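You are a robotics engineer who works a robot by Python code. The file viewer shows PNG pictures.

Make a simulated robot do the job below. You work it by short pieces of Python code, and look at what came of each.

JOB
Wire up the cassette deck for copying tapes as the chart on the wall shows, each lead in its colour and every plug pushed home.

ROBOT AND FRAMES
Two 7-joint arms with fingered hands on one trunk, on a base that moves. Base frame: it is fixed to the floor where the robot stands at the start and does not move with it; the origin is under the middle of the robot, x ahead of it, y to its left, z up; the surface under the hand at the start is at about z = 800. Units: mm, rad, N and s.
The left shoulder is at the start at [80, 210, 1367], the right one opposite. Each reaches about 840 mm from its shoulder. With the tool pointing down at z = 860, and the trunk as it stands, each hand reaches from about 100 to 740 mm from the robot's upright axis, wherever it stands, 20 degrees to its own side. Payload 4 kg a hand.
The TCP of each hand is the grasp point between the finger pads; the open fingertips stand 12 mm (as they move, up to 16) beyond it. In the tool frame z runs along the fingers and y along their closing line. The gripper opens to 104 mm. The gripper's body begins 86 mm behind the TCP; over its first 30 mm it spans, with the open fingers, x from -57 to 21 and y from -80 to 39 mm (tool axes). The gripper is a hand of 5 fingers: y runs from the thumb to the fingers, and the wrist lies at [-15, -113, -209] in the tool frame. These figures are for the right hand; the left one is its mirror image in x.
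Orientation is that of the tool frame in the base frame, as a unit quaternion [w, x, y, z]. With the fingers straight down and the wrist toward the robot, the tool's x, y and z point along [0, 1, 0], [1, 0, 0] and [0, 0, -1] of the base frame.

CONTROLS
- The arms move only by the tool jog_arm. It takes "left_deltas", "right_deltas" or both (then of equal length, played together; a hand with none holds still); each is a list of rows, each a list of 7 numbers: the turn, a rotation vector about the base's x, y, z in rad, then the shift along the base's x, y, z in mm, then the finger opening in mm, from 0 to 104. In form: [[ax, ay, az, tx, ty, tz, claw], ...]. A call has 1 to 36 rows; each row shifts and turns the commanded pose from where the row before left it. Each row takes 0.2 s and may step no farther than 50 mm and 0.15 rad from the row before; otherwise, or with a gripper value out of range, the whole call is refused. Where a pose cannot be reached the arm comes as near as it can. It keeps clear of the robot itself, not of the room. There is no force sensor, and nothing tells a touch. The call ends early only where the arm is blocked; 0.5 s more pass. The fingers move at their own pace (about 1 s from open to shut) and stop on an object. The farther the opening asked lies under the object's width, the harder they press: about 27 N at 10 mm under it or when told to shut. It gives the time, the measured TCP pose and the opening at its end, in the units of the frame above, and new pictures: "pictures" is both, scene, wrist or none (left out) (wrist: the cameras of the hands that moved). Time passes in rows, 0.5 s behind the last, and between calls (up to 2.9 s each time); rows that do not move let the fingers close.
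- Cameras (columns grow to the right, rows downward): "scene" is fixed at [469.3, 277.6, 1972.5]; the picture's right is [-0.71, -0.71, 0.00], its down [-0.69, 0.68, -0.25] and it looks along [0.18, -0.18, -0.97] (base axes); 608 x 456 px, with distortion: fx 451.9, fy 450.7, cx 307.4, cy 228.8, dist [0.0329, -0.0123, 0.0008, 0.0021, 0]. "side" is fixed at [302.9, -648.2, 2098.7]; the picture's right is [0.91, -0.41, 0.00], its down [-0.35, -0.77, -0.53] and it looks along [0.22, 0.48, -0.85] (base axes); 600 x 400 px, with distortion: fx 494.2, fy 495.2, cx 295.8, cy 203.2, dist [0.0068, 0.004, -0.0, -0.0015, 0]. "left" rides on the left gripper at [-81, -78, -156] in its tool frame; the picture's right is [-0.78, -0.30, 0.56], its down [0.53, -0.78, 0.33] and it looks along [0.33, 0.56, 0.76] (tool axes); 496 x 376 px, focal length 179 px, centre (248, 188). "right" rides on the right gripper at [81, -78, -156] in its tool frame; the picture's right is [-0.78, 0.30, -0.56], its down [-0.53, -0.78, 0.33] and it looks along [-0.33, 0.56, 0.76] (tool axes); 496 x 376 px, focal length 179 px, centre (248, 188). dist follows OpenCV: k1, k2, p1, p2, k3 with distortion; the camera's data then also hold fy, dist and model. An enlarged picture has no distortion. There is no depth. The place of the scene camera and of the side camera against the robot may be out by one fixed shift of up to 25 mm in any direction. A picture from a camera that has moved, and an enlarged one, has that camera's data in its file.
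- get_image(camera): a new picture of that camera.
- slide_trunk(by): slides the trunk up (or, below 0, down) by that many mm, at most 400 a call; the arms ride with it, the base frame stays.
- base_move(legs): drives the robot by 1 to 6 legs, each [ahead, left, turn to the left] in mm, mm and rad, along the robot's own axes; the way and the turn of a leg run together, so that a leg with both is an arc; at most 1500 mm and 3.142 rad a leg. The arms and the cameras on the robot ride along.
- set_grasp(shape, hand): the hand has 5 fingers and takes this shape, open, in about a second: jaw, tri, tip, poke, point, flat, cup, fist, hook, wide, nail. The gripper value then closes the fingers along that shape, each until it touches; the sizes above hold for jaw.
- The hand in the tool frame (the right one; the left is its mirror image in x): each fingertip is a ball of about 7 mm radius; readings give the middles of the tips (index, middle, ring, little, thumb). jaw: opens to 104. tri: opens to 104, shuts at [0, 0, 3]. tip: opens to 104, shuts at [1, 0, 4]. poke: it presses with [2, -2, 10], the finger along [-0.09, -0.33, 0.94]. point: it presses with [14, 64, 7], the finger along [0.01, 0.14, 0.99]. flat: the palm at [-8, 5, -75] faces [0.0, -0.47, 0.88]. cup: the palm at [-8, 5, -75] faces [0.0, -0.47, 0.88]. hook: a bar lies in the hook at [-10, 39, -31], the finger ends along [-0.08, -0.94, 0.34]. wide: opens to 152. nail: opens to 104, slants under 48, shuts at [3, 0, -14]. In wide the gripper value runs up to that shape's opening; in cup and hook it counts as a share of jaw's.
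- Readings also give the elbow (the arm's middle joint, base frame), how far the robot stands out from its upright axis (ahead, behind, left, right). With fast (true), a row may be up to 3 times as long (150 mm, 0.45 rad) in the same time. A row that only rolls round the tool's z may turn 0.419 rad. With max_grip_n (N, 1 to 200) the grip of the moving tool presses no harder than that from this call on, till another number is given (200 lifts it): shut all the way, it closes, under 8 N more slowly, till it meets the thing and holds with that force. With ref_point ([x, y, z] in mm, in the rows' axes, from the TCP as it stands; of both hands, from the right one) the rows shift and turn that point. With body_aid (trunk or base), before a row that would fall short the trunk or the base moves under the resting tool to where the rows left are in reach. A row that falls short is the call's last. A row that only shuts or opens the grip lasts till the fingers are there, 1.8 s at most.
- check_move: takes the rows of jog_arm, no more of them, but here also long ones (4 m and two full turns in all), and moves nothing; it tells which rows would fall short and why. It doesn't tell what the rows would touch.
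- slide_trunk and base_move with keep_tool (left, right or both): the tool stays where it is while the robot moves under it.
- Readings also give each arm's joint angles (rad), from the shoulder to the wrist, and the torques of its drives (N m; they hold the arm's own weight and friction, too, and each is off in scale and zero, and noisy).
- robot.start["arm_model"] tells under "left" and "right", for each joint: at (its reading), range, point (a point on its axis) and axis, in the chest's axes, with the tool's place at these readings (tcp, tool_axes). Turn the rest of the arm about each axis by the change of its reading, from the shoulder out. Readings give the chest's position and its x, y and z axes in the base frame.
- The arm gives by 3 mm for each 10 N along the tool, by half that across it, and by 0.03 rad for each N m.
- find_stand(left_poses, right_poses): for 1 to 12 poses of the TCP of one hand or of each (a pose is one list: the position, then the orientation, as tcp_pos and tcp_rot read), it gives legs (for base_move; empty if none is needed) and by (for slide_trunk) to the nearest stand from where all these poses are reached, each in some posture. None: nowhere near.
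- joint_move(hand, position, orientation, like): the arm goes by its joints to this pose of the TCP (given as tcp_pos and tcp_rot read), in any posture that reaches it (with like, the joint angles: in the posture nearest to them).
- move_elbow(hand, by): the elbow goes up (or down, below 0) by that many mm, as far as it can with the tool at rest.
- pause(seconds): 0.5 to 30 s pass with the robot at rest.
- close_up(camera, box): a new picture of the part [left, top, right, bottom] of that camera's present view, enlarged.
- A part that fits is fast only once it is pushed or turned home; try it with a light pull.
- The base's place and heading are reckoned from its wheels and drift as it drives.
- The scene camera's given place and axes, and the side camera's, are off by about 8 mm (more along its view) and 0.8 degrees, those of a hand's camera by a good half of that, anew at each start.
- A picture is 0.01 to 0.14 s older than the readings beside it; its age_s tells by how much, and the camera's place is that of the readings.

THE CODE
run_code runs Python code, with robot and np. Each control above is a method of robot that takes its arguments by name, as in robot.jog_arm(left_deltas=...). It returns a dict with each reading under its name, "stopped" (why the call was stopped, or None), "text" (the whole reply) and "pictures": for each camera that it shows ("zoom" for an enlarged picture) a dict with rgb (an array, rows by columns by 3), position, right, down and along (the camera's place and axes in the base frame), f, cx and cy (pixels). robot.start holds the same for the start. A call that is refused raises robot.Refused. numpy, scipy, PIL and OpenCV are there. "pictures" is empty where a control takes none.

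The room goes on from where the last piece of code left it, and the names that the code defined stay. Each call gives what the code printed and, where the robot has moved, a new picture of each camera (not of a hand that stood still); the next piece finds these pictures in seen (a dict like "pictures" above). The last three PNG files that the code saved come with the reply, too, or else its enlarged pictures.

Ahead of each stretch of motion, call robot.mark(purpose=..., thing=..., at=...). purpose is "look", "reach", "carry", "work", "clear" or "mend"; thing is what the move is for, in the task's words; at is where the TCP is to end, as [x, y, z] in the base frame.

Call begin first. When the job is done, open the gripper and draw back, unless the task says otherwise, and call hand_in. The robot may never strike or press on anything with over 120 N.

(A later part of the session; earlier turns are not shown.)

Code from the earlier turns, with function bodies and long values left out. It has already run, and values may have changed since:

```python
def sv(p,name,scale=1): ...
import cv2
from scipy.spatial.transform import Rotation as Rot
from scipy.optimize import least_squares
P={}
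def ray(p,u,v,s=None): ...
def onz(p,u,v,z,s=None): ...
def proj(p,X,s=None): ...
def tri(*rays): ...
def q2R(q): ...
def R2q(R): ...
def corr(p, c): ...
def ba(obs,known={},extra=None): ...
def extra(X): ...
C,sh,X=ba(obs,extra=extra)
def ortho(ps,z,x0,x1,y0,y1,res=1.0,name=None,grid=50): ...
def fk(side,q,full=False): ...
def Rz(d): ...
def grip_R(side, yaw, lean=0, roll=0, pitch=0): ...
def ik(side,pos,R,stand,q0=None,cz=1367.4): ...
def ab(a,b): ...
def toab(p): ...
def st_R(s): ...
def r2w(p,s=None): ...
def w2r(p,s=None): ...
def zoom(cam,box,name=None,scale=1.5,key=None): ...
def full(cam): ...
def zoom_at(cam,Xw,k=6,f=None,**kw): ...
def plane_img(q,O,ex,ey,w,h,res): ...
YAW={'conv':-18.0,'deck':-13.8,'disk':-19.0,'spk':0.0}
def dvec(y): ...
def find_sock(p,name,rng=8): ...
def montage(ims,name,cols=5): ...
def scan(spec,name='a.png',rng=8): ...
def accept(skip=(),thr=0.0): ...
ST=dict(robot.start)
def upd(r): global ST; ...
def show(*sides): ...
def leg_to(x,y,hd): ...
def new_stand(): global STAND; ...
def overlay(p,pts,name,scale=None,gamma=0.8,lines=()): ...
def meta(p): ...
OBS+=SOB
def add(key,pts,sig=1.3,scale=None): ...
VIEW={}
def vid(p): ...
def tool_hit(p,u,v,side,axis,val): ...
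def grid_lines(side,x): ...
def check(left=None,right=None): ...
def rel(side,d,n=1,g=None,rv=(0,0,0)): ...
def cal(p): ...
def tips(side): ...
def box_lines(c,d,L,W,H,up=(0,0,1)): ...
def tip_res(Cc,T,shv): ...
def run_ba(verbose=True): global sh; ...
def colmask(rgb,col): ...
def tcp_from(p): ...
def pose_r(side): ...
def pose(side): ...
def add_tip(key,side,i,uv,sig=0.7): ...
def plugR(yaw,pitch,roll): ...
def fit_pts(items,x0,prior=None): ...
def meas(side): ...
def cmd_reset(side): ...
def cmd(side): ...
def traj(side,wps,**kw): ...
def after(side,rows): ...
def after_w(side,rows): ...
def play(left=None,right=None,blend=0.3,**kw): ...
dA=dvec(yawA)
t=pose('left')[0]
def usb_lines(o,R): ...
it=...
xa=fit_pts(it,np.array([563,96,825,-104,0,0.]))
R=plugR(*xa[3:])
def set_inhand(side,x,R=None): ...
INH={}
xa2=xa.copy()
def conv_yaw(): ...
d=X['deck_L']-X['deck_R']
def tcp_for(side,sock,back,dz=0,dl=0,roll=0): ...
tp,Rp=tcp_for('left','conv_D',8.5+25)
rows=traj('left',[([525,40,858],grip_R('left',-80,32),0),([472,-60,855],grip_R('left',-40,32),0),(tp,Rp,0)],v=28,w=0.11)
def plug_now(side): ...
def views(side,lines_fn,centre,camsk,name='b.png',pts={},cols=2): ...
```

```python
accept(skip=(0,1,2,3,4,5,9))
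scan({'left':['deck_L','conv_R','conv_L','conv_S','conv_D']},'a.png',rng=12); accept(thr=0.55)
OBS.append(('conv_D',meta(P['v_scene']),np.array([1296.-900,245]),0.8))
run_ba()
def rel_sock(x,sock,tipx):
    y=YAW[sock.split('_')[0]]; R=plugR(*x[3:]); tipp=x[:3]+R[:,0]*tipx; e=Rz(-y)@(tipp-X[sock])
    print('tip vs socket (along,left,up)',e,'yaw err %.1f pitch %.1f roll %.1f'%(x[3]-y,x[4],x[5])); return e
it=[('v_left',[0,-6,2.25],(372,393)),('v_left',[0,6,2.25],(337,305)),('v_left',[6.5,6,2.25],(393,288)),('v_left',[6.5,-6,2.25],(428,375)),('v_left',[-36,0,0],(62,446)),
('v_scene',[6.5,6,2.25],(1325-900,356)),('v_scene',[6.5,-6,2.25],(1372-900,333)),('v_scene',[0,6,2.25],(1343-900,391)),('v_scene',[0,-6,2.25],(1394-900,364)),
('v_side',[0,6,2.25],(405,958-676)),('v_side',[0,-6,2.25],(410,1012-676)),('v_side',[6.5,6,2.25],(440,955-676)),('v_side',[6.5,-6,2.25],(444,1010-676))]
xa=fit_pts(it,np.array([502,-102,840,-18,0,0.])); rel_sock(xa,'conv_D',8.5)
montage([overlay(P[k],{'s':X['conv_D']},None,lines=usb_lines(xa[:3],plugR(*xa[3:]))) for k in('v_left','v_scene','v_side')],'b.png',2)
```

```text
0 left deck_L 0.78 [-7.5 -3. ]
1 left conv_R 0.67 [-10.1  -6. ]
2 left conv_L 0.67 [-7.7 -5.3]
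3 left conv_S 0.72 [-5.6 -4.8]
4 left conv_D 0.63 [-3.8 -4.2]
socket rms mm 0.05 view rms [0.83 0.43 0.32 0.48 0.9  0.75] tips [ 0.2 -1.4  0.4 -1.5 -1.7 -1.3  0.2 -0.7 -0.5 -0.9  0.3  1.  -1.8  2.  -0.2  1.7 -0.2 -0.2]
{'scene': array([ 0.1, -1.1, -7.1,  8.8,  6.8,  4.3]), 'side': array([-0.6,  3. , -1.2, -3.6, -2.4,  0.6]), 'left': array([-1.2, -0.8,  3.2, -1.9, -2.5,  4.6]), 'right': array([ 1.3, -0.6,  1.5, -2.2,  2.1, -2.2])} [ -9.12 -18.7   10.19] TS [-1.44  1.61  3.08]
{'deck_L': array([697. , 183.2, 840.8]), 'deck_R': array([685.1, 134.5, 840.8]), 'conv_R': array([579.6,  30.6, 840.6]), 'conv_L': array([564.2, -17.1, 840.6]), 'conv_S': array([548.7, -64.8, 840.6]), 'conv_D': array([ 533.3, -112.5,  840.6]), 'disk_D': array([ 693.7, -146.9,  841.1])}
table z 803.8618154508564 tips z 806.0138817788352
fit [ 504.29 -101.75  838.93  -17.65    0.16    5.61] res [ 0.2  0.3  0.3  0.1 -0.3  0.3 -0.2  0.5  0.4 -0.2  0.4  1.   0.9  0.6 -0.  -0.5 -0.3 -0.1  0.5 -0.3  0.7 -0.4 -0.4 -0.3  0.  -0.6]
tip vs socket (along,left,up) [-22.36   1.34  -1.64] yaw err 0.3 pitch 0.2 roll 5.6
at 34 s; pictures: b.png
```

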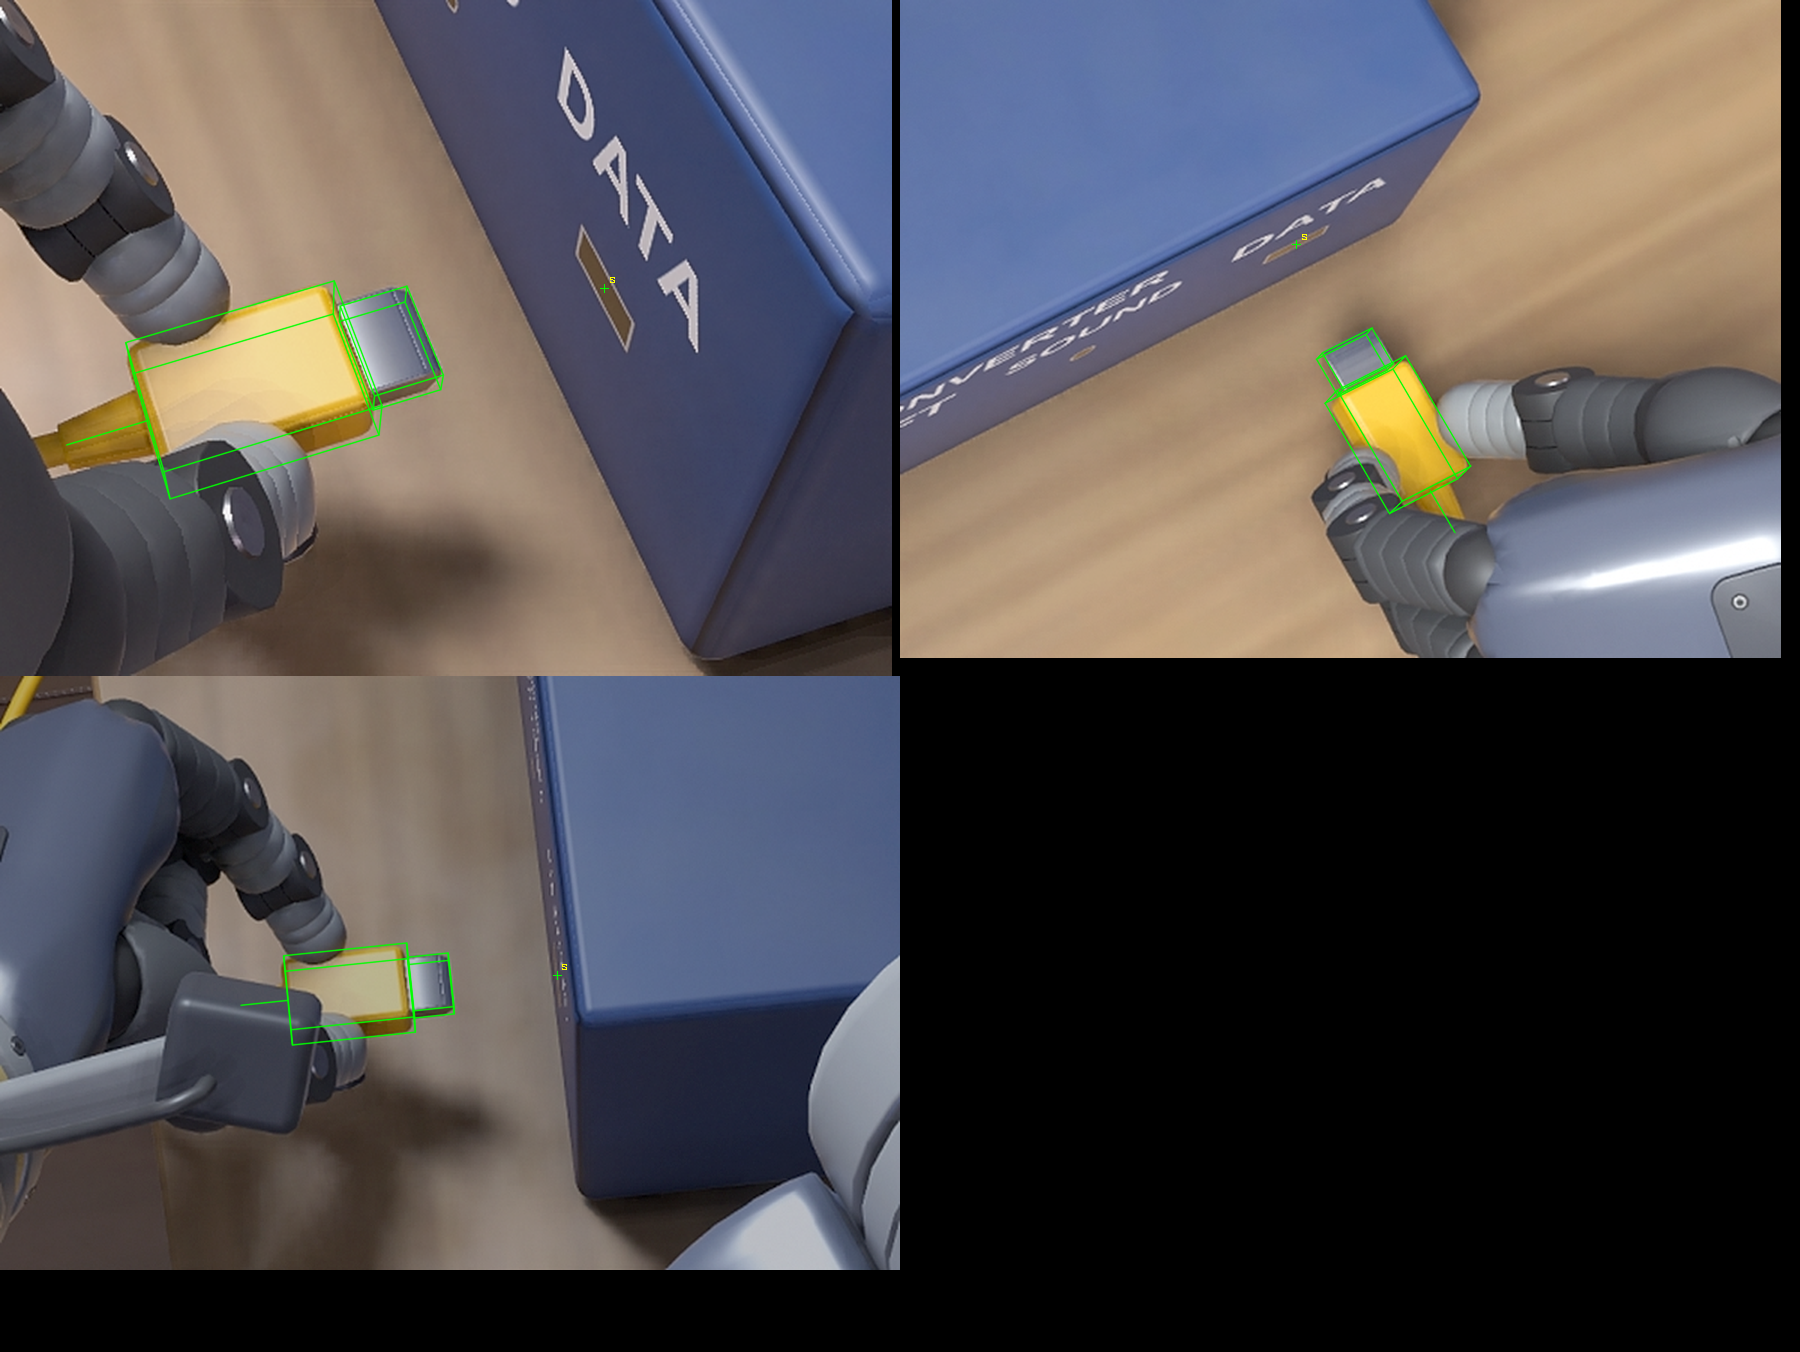

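```python
def nudge(side,sock,d,dyaw=0,dpitch=0,droll=0,tipx=8.5,n=None,g=None):
    # shift the plug's tip by d (along,left,up in the socket's axes), turning about the tip
    y=YAW[sock.split('_')[0]]; S=Rz(y); t,R=cmd(side); tipp=t+R@(INH[side][0]+INH[side][1][:,0]*tipx)
    Q=S@plugR(dyaw,dpitch,droll)@S.T; t2=tipp+S@np.array(d,float)+Q@(t-tipp)
    n=n or max(1,int(np.ceil(np.linalg.norm(d)/7)))
    return rel(side,t2-t,n,g=g,rv=Rot.from_matrix(Q).as_rotvec())
set_inhand('left',xa)
robot.mark(purpose='work',thing='yellow plug into converter DATA',at=list(X['conv_D']-19*dvec(YAW['conv'])+[0,0,6]))
play(left=nudge('left','conv_D',[19.4,-1.3,1.6],droll=-4),blend=0)
scan({'left':['deck_L','conv_R','conv_L','conv_S','conv_D']},'a.png',rng=12)
views('left',None,X['conv_D']-12*dvec(-18),[('left',6,1.8),('scene',12,1.45),('side',12,1.5)])
```

```text
left at [ 501.16 -102.31  848.04] err [-0.27  1.25  0.66] [ 2. -1.  1.] w 13.0 q [-1.08  0.05  0.04  1.3   2.39  1.7  -0.34]
0 left deck_L 0.83 [-0.4  1.9]
1 left conv_R 0.71 [-2.1  1. ]
2 left conv_L 0.76 [-2.1  0.6]
3 left conv_S 0.78 [-1.9  0.5]
4 left conv_D 0.81 [-1.6  0.3]
[(676, 892, 3), (658, 881, 3), (594, 900, 3)]
at 35 s; pictures: scene, left, side, b.png
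```

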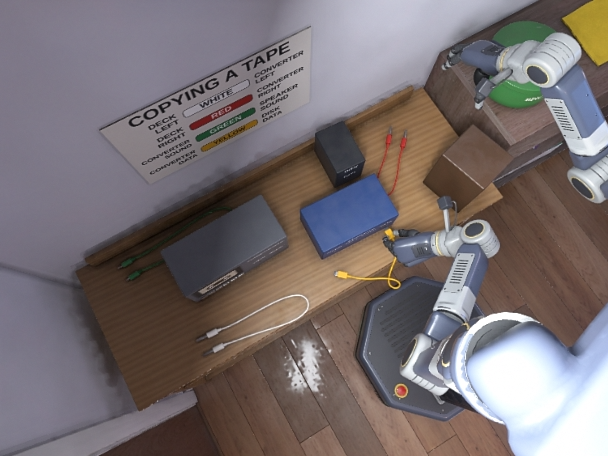

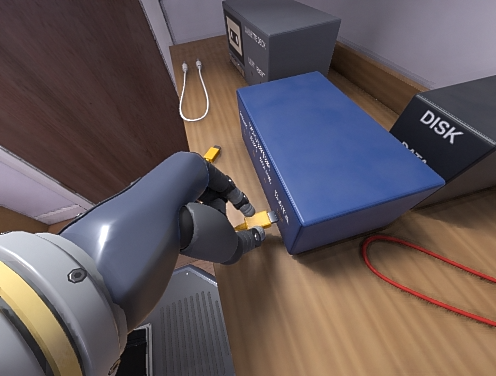

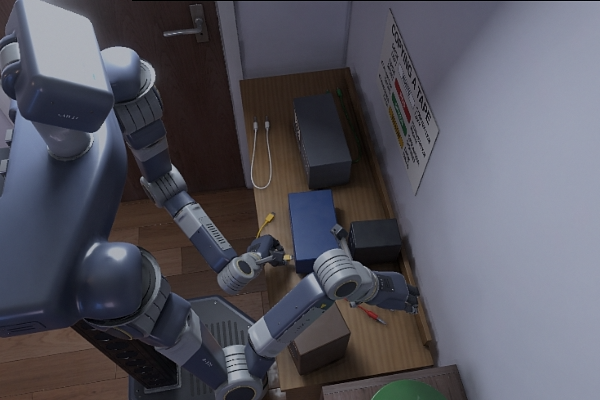

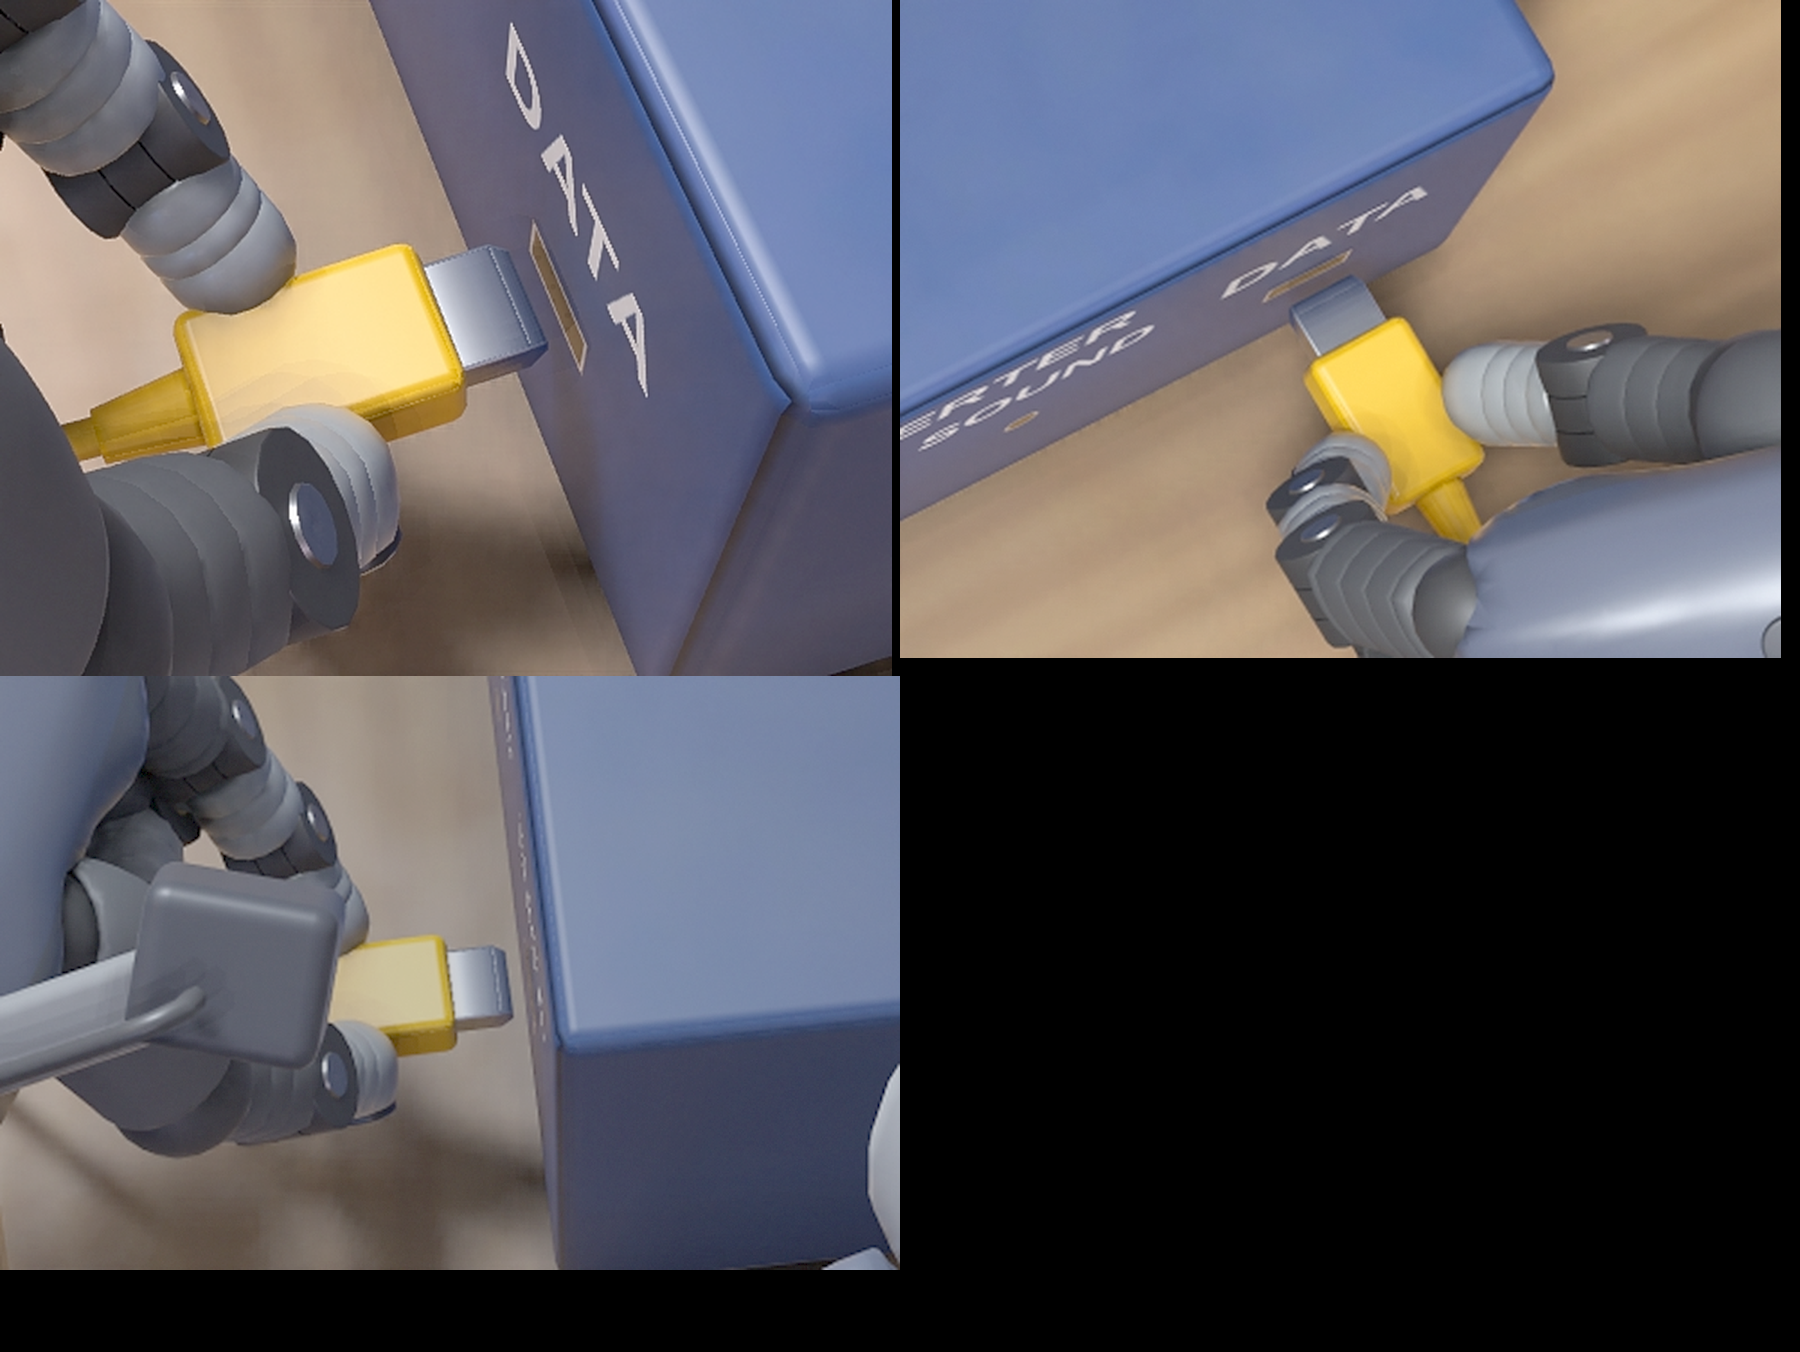

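```python
from scipy.spatial import ConvexHull
from scipy.ndimage import map_coordinates,gaussian_filter
accept(thr=0.6); run_ba(False)
def rbox(x0,x1,w,h,r):
    c=np.array([[x,y,z] for x in(x0+r,x1-r) for y in(-w+r,w-r) for z in(-h+r,h-r)])
    d=np.array([[i,j,k] for i in(-2,-1,0,1,2) for j in(-2,-1,0,1,2) for k in(-2,-1,0,1,2) if max(abs(i),abs(j),abs(k))==2],float); d/=np.linalg.norm(d,axis=1)[:,None]
    return (c[:,None]+r*d).reshape(-1,3)
def lathe(prof):
    a=np.linspace(0,2*np.pi,48,endpoint=False); return np.array([[x,r*np.cos(t),r*np.sin(t)] for x,r in prof for t in a])
def jack(L,r,R): return [lathe([(-26,R-.8),(-25.2,R),(-.8,R),(0,R-.8)]),lathe([(0,r),(L-r*.9,r),(L-r*.4,r*.82),(L,r*.4)]),lathe([(-36,2.6),(-26,3.7)])]
MODEL={'usb':[rbox(-26,0,8.25,4.75,1.4),np.array([[x,s*w,t*h] for x,w,h in[(0,6,2.25),(7,6,2.25),(8.7,5.2,.9)] for s in(1,-1) for t in(1,-1)]),lathe([(-36,2.6),(-26,3.7)])],'big':jack(28,3.17,6.75),'small':jack(12,1.75,6)}
TIPX={'usb':8.7,'big':28,'small':12}
def sil(q,kind,o,R,step=0.7):
    parts=MODEL[kind]; out=[]; hulls=[]
    for M in parts:
        uv=proj(q,o+M@R.T,1); h=ConvexHull(uv); hulls.append((M[h.vertices],uv[h.vertices],h.equations))
    pxmm=q['f']/((o-q['position'])@q['along'])
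    for i,(M,uv,eq) in enumerate(hulls):
        d=np.roll(uv,-1,0)-uv; l=np.linalg.norm(d,axis=1); s=np.r_[0,np.cumsum(l)]
        for t in np.arange(0,s[-1],step*pxmm):
            k=min(np.searchsorted(s,t,'right')-1,len(l)-1); f=(t-s[k])/l[k]; u=uv[k]+f*d[k]; m=M[k]+f*(M[(k+1)%len(M)]-M[k])
            if any(j!=i and (e[:,:2]@u+e[:,2]).max()<0.5*pxmm for j,(_,_,e) in enumerate(hulls)): continue
            out.append(np.r_[m,u,d[k][1]/l[k],-d[k][0]/l[k],i])
    return np.array(out),pxmm
def edge_fit(keys,kind,x0,skip=lambda m,key:(-25<m[0]<-8),rngs=(1.6,1.0,.6,.4),prior=(.01,.01,.01,.02,.02,.05),name='b.png',pts={},maxx=None,W={}):
    x=np.array(x0,float); x0=x.copy(); Q={k:cal(P[k]) for k in keys}
    lab={k:gaussian_filter(cv2.cvtColor(np.clip(255*(P[k]['rgb']/255.)**.7,0,255).astype(np.uint8),cv2.COLOR_RGB2LAB).astype(float)*[.6,1.5,1.5],(.8,.8,0)) for k in keys}
    for rg in rngs:
        D=[]
        for k in keys:
            S,pm=sil(Q[k],kind,x[:3],plugR(*x[3:])); S=np.array([s for s in S if not skip(s[:3],k) and (maxx is None or s[0]<maxx)])
            if not len(S): continue
            ts=np.arange(-rg*pm-1,rg*pm+1.01,.25); U=S[:,None,3:5]+ts[None,:,None]*S[:,None,5:7]
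            pr=np.stack([map_coordinates(lab[k][...,c],[U[...,1],U[...,0]],order=1,mode='nearest') for c in range(3)],-1)
            gr=np.linalg.norm(pr[:,8:]-pr[:,:-8],axis=2); tt=ts[4:-4]; j=(gr*np.exp(-.5*(tt/(rg*pm))**2)).argmax(1); st=gr[np.arange(len(j)),j]
            ok=st>5; D.append((k,S[ok,:3],(S[:,3:5]+tt[j,None]*S[:,5:7])[ok],S[ok,5:7],pm,np.minimum(st[ok],20)/20))
        def f(x):
            R=plugR(*x[3:]); return np.concatenate([W.get(k,1)*w*((proj(Q[k],x[:3]+m@R.T,1)-u)*n).sum(1)/pm for k,m,u,n,pm,w in D]+[(x-x0)*prior])
        x=least_squares(f,x,loss='cauchy',f_scale=.2).x
    ims=[]
    for k,m,u,n,pm,w in D:
        e=((proj(Q[k],x[:3]+m@plugR(*x[3:]).T,1)-u)*n).sum(1)/pm; print(' ',k,len(e),'med|e| %.2f'%np.median(abs(e)),end=';')
        s=min(11/pm,4); im=overlay(P[k],pts,None,scale=s,gamma=.6); S,_=sil(Q[k],kind,x[:3],plugR(*x[3:]))
        for a in S[:,3:5]: cv2.circle(im,tuple(np.round(((a+.5)*s-.5)*16).astype(int)),14,(0,255,0),-1,cv2.LINE_AA,4)
        c=proj(Q[k],x[:3]+plugR(*x[3:])[:,0]*(TIPX[kind]-30)/2,s).astype(int); h=400 if kind=='big' else 310
        ims.append(im[max(c[1]-h,0):c[1]+h,max(c[0]-h,0):c[0]+h])
    print('\nfit',x)
    if name: montage(ims,name,3 if kind!='big' else 2)
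    return x
def x_now(side):
    o,R=plug_now(side); a=Rot.from_matrix(R).as_euler('ZYX',degrees=True); return np.r_[o,a[0],-a[1],a[2]]
it=[('v_left',[0,-6,2.25],(465,371)),('v_left',[0,6,2.25],(423,266)),('v_left',[6.8,6,2.25],(490,245)),('v_left',[6.8,-6,2.25],(532,349)),('v_left',[-36,0,0],(97,436)),
('v_scene',[6.8,6,2.25],(1294-900,309)),('v_scene',[6.8,-6,2.25],(1356-900,278)),('v_scene',[0,6,2.25],(1319-900,355)),('v_scene',[0,-6,2.25],(1386-900,320))]
xa=fit_pts(it,x_now('left'),prior=np.array([.001,.001,.001,.001,.05,.05])); rel_sock(xa,'conv_D',8.7)
for ks in(['v_left','v_scene'],['v_left','v_scene','v_side']):
    xb=edge_fit(ks,'usb',xa,pts={'s':X['conv_D']}); rel_sock(xb,'conv_D',8.7)
```

```text
fit [ 521.44 -108.56  842.29  -16.65    0.36    3.96] res [ 0.3  0.1  0.3 -0.3 -0.1 -0.2  0.2  0.2  0.3 -0.1  0.1  1.   0.8  0.4 -0.2 -0.2 -0.2 -0.2]
tip vs socket (along,left,up) [-3.26  0.15  1.39] yaw err 1.3 pitch 0.4 roll 4.0
  v_left 111 med|e| 0.10;  v_scene 107 med|e| 0.09;
fit [ 521.16 -108.6   842.43  -17.      1.38    0.69]
tip vs socket (along,left,up) [-3.52 -0.04  1.69] yaw err 0.9 pitch 1.4 roll 0.7
  v_left 112 med|e| 0.14;  v_scene 108 med|e| 0.09;  v_side 67 med|e| 0.10;
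fit [ 521.18 -108.7   842.04  -17.15    0.75    3.43]
tip vs socket (along,left,up) [-3.46 -0.14  1.2 ] yaw err 0.8 pitch 0.7 roll 3.4
at 35 s; pictures: b.png
```

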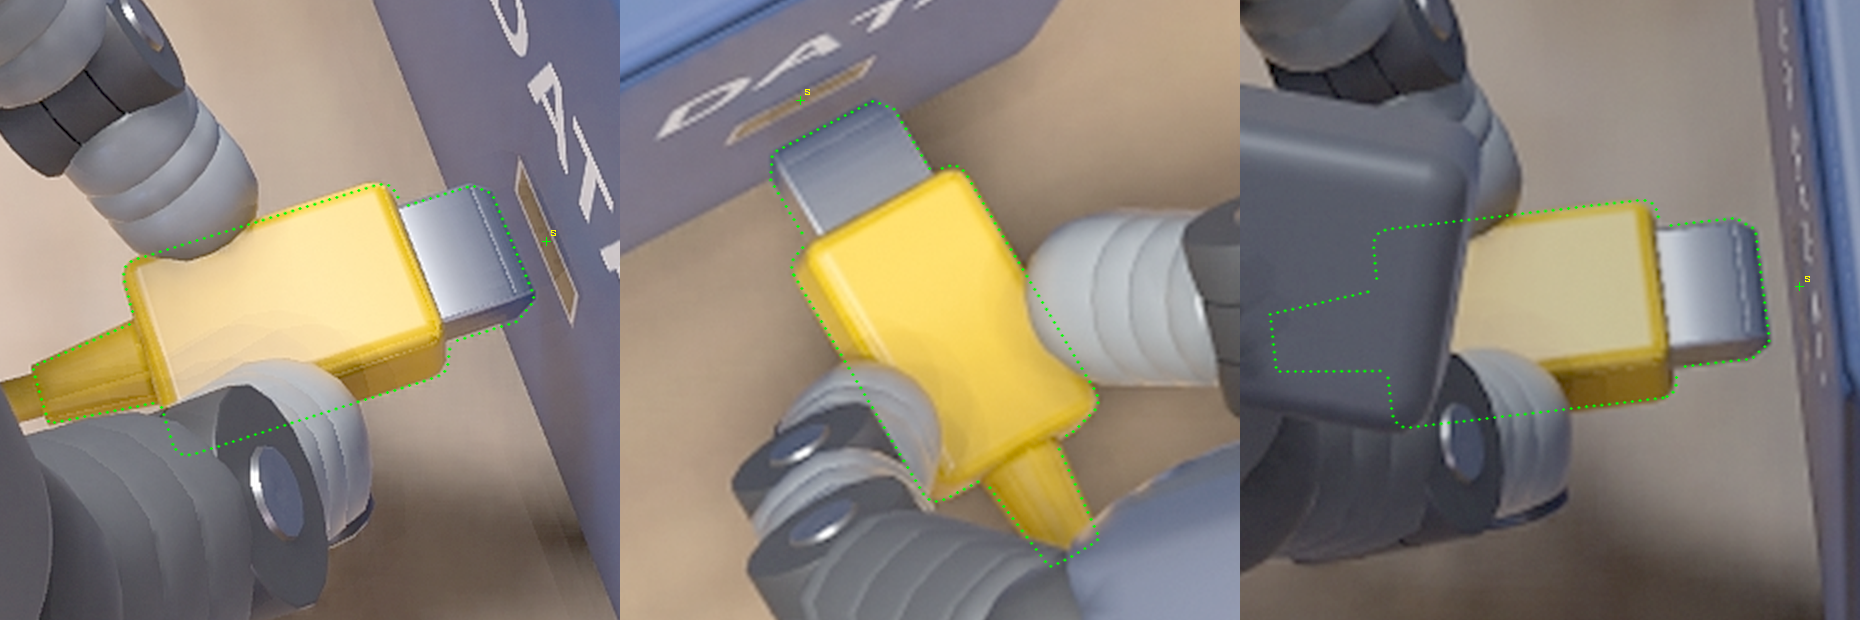

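```python
set_inhand('left',xb)
play(left=nudge('left','conv_D',[2,0,-1.5],dyaw=-.8,dpitch=-.7,droll=-1.5)+nudge('left','conv_D',[6,0,0],n=3),blend=0)
views('left',None,X['conv_D']-10*dvec(-18),[('left',6,1.8),('scene',12,1.45),('side',12,1.5)],pts={'s':X['conv_D'],'c':X['conv_tFR']})
```

```text
left at [ 507.64 -104.33  846.76] err [-1.36  1.22  0.56] [ 8. -1. -1.] w 12.8 q [-1.06  0.04  0.06  1.31  2.4   1.66 -0.38]
[(676, 892, 3), (658, 881, 3), (594, 900, 3)]
at 36 s; pictures: scene, left, side, b.png
```

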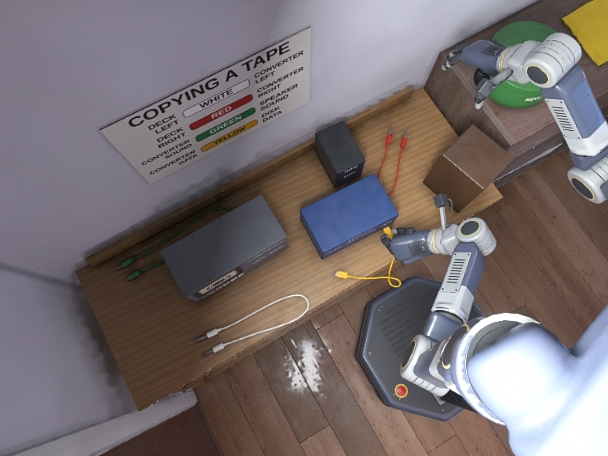

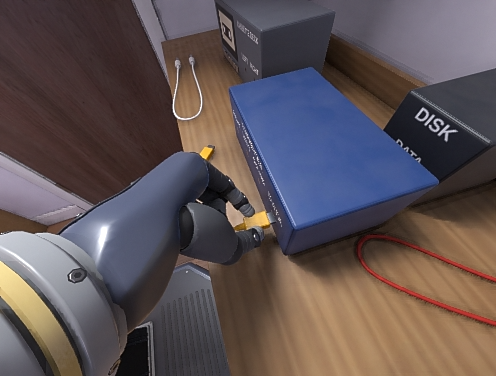

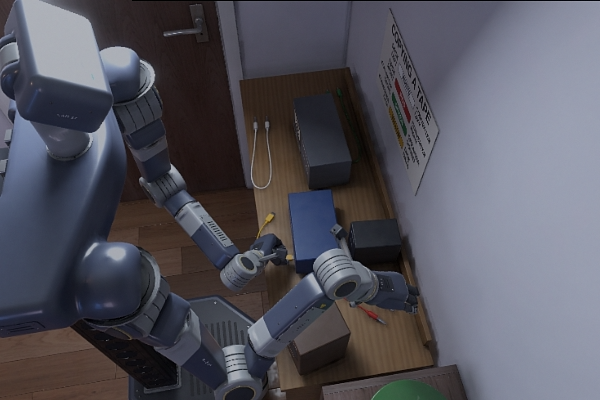

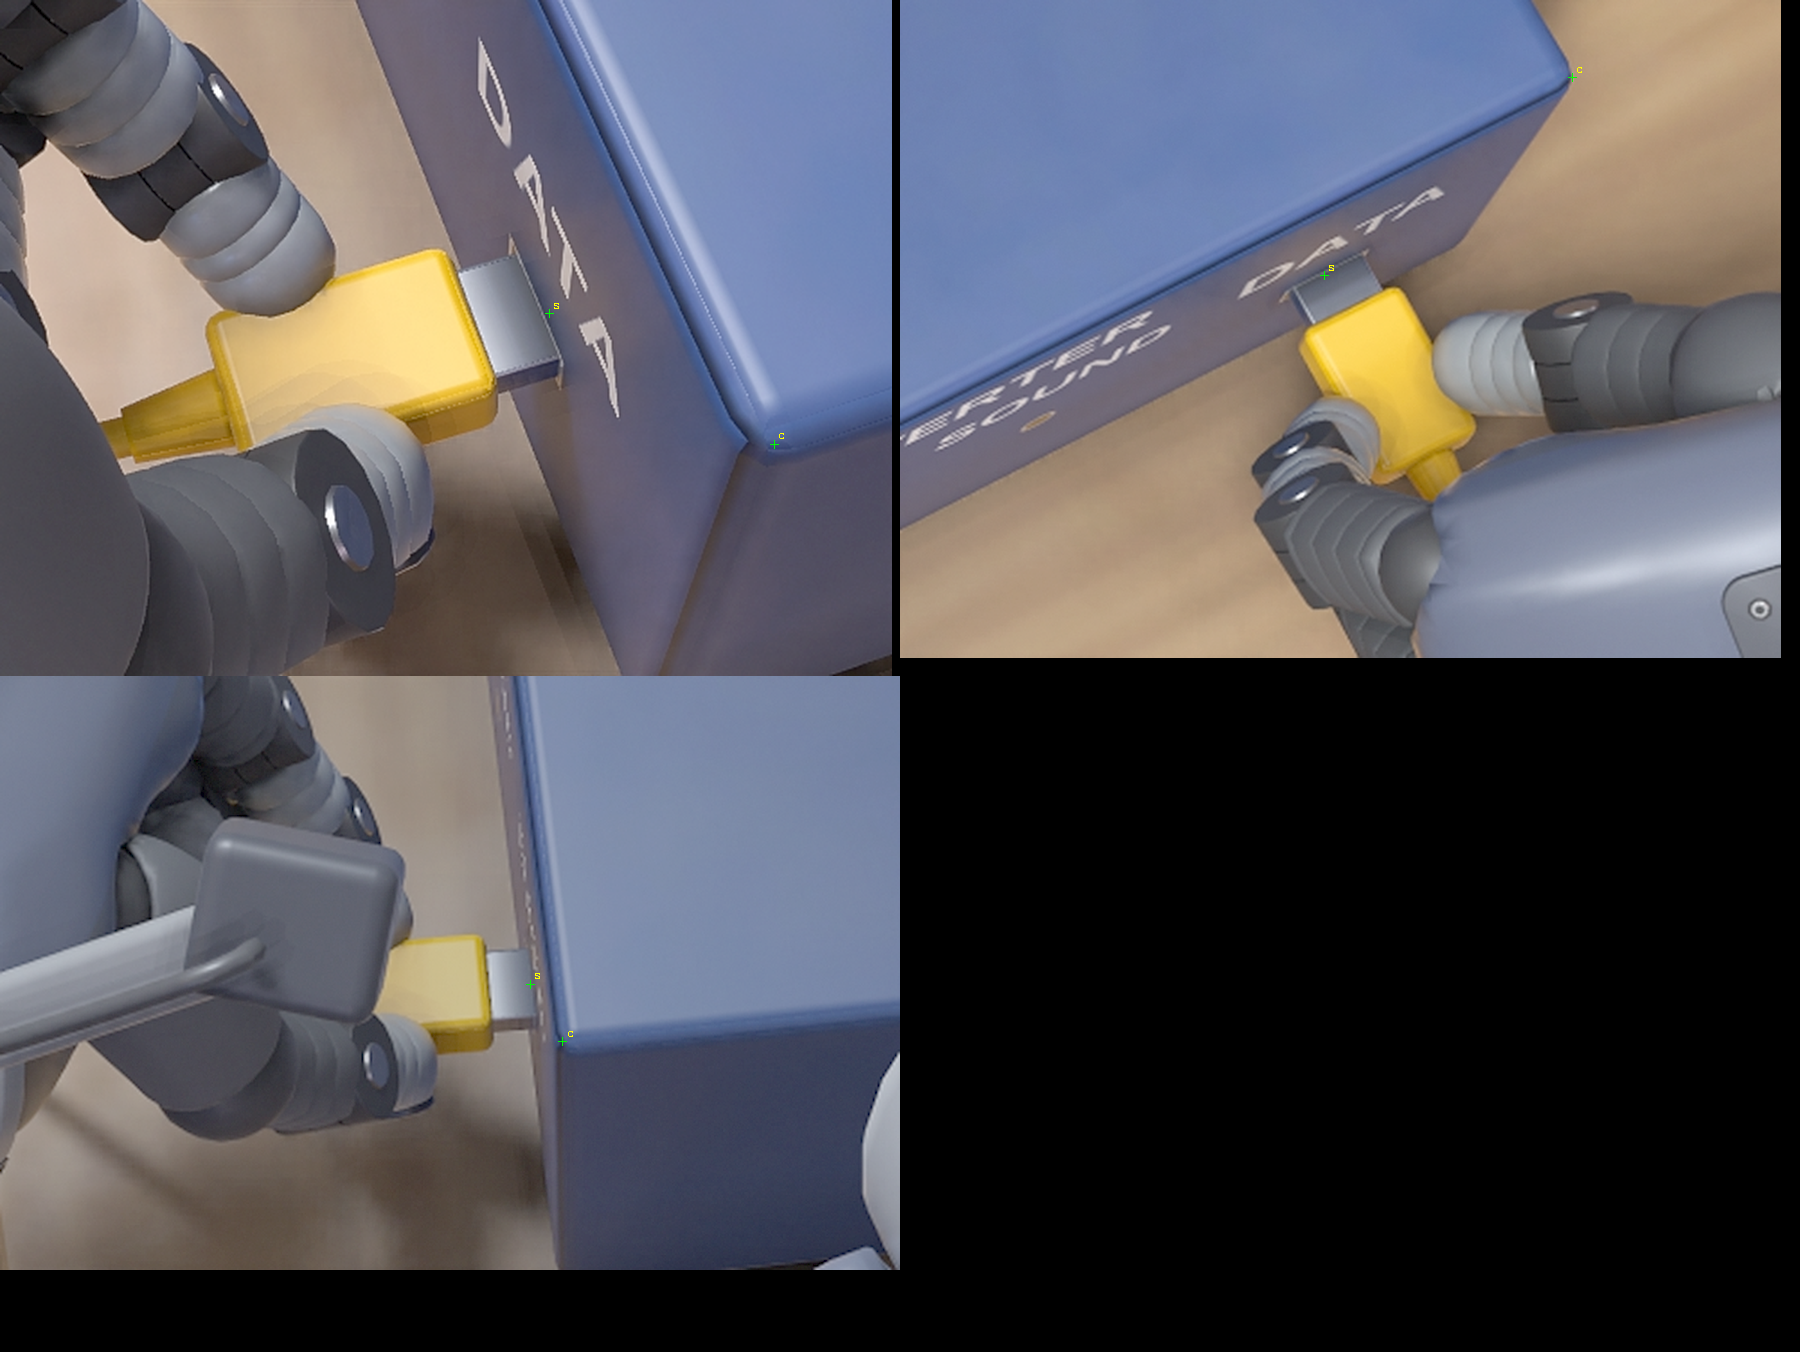

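```python
play(left=nudge('left','conv_D',[7,0,0],n=4),blend=0); print(ST['left_joint torques'])
views('left',None,X['conv_D']-10*dvec(-18),[('left',6,1.8),('scene',12,1.45),('side',12,1.5)],pts={'s':X['conv_D'],'c':X['conv_tFR']})
```

```text
left at [ 512.18 -105.28  846.22] err [-3.48  2.43  0.02] [ 9.  1. -1.] w 11.5 q [-1.05  0.06  0.07  1.3   2.4   1.66 -0.39]
[1.4, 7.64, 0.5, 6.39, -2.27, -0.94, 0.25]
[(676, 892, 3), (658, 881, 3), (594, 900, 3)]
at 37 s; pictures: scene, left, side, b.png
```

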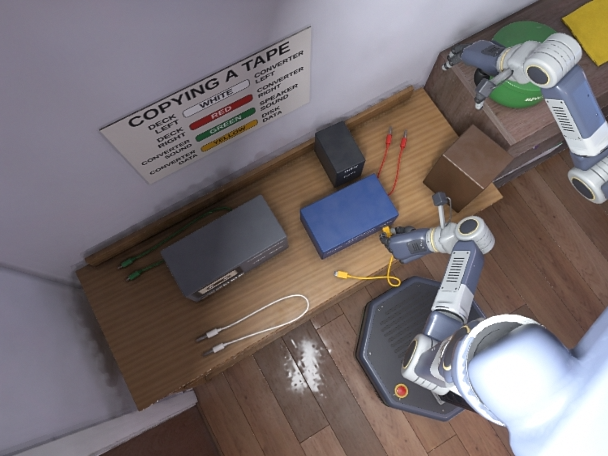

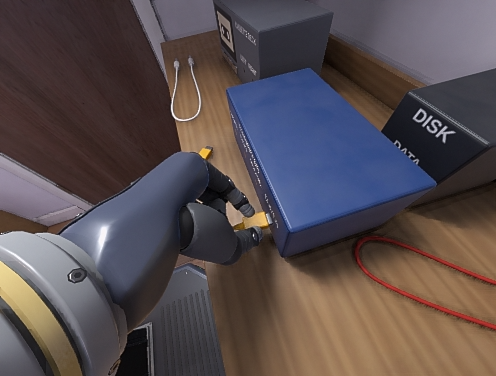

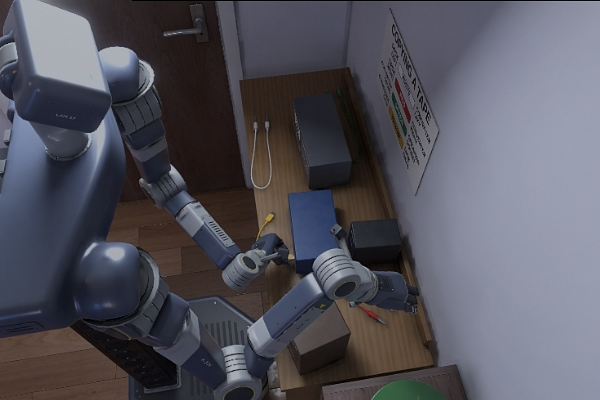

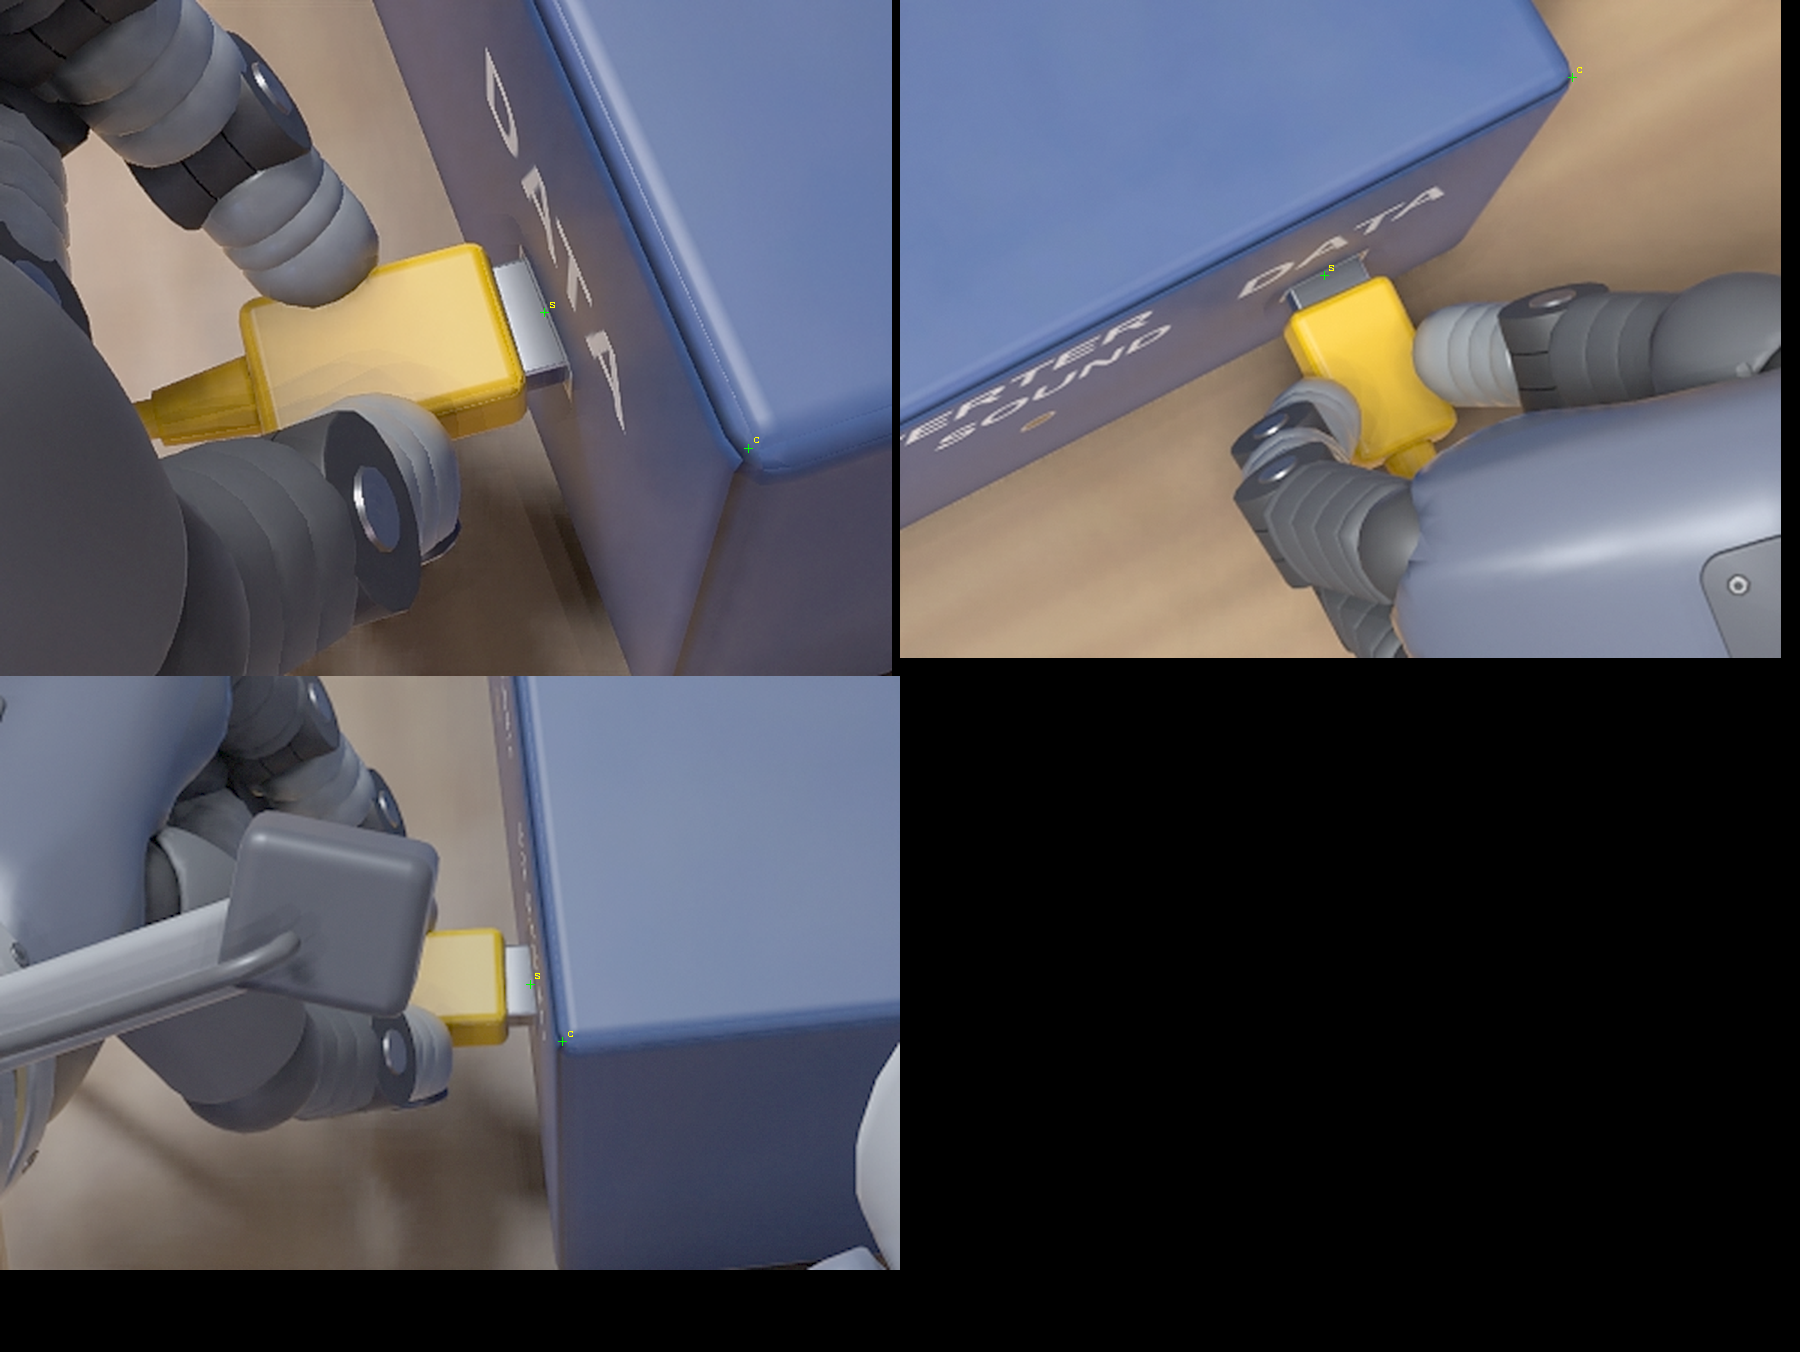

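```python
def fix_view(key,sock,uv):
    # turn this hand view so that the socket falls on its pixel
    p=P[key]; VIEW.pop(vid(p),None); q=cal(p); o,d=ray(q,*uv); e=X[sock]-o; dist=e@d; sft=e-dist*d
    A=np.stack([q['right'],q['down'],q['along']],1); VIEW[vid(p)]=np.r_[A.T@sft,0,0,0]; print('view shift',sft)
fix_view('v_left','conv_D',(546,325))
n=dvec(YAW['conv']); x0=np.r_[X['conv_D']-4*n,YAW['conv']-2,0,0]
xb=edge_fit(['v_left','v_scene','v_side'],'usb',x0,maxx=3,skip=lambda m,k:(-25<m[0]<-8) or (k=='v_side' and m[0]<-8)); rel_sock(xb,'conv_D',0)
print(ST['left_fingertips'])
```

```text
view shift [0.57 1.01 0.48]
  v_left 75 med|e| 0.11;  v_scene 65 med|e| 0.07;  v_side 34 med|e| 0.12;
fit [ 529.42 -110.6   840.27  -21.94   -1.37    6.51]
tip vs socket (along,left,up) [-3.73  0.47 -0.68] yaw err -4.0 pitch -1.4 roll 6.5
[[-0.9, 12.0, 3.2], [8.5, -1.6, -58.9], [25.1, -3.8, -66.8], [37.5, -6.0, -70.4], [0.3, -13.3, 3.7]]
at 37 s; pictures: b.png
```

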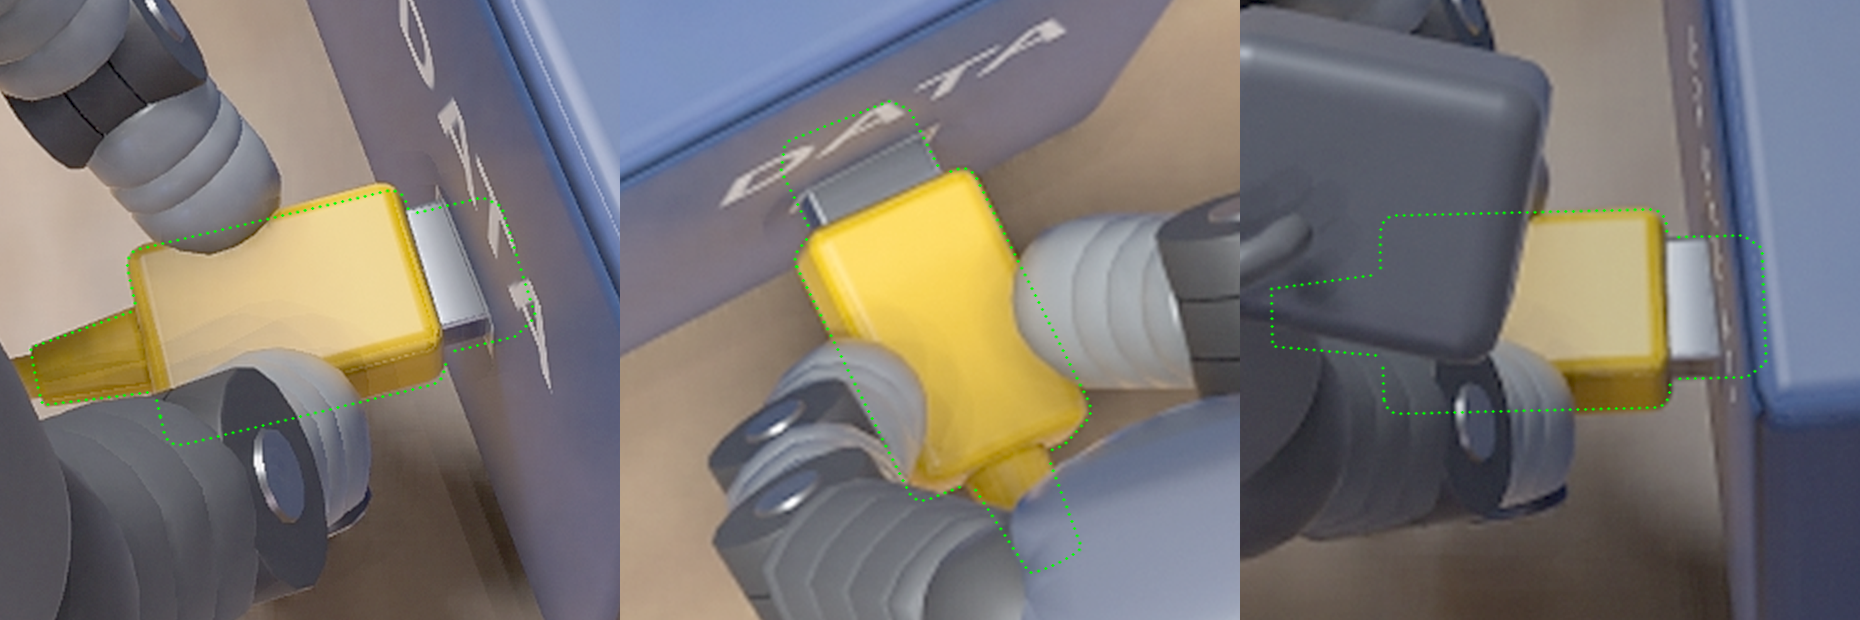

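```python
play(left=nudge('left','conv_D',[1,-1.8,0],n=1)+nudge('left','conv_D',[4,0,0],n=2),blend=0); print(ST['left_joint torques'],ST['left_fingertips'])
views('left',None,X['conv_D']-10*dvec(-18),[('left',6,1.8),('scene',12,1.45),('side',12,1.5)],pts={'s':X['conv_D'],'c':X['conv_tFR']})
```

```text
left at [ 515.91 -108.09  846.78] err [-3.96  2.87  0.58] [ 9.  0. -1.] w 11.5 q [-1.04  0.07  0.07  1.29  2.39  1.65 -0.4 ]
[2.01, 7.96, 0.86, 6.15, -2.53, -0.74, 0.3] [[-0.9, 12.0, 3.2], [8.5, -1.6, -58.9], [25.1, -3.8, -66.8], [37.5, -6.0, -70.4], [-0.7, -13.2, 3.6]]
[(676, 892, 3), (658, 881, 3), (594, 900, 3)]
at 38 s; pictures: scene, left, side, b.png
```

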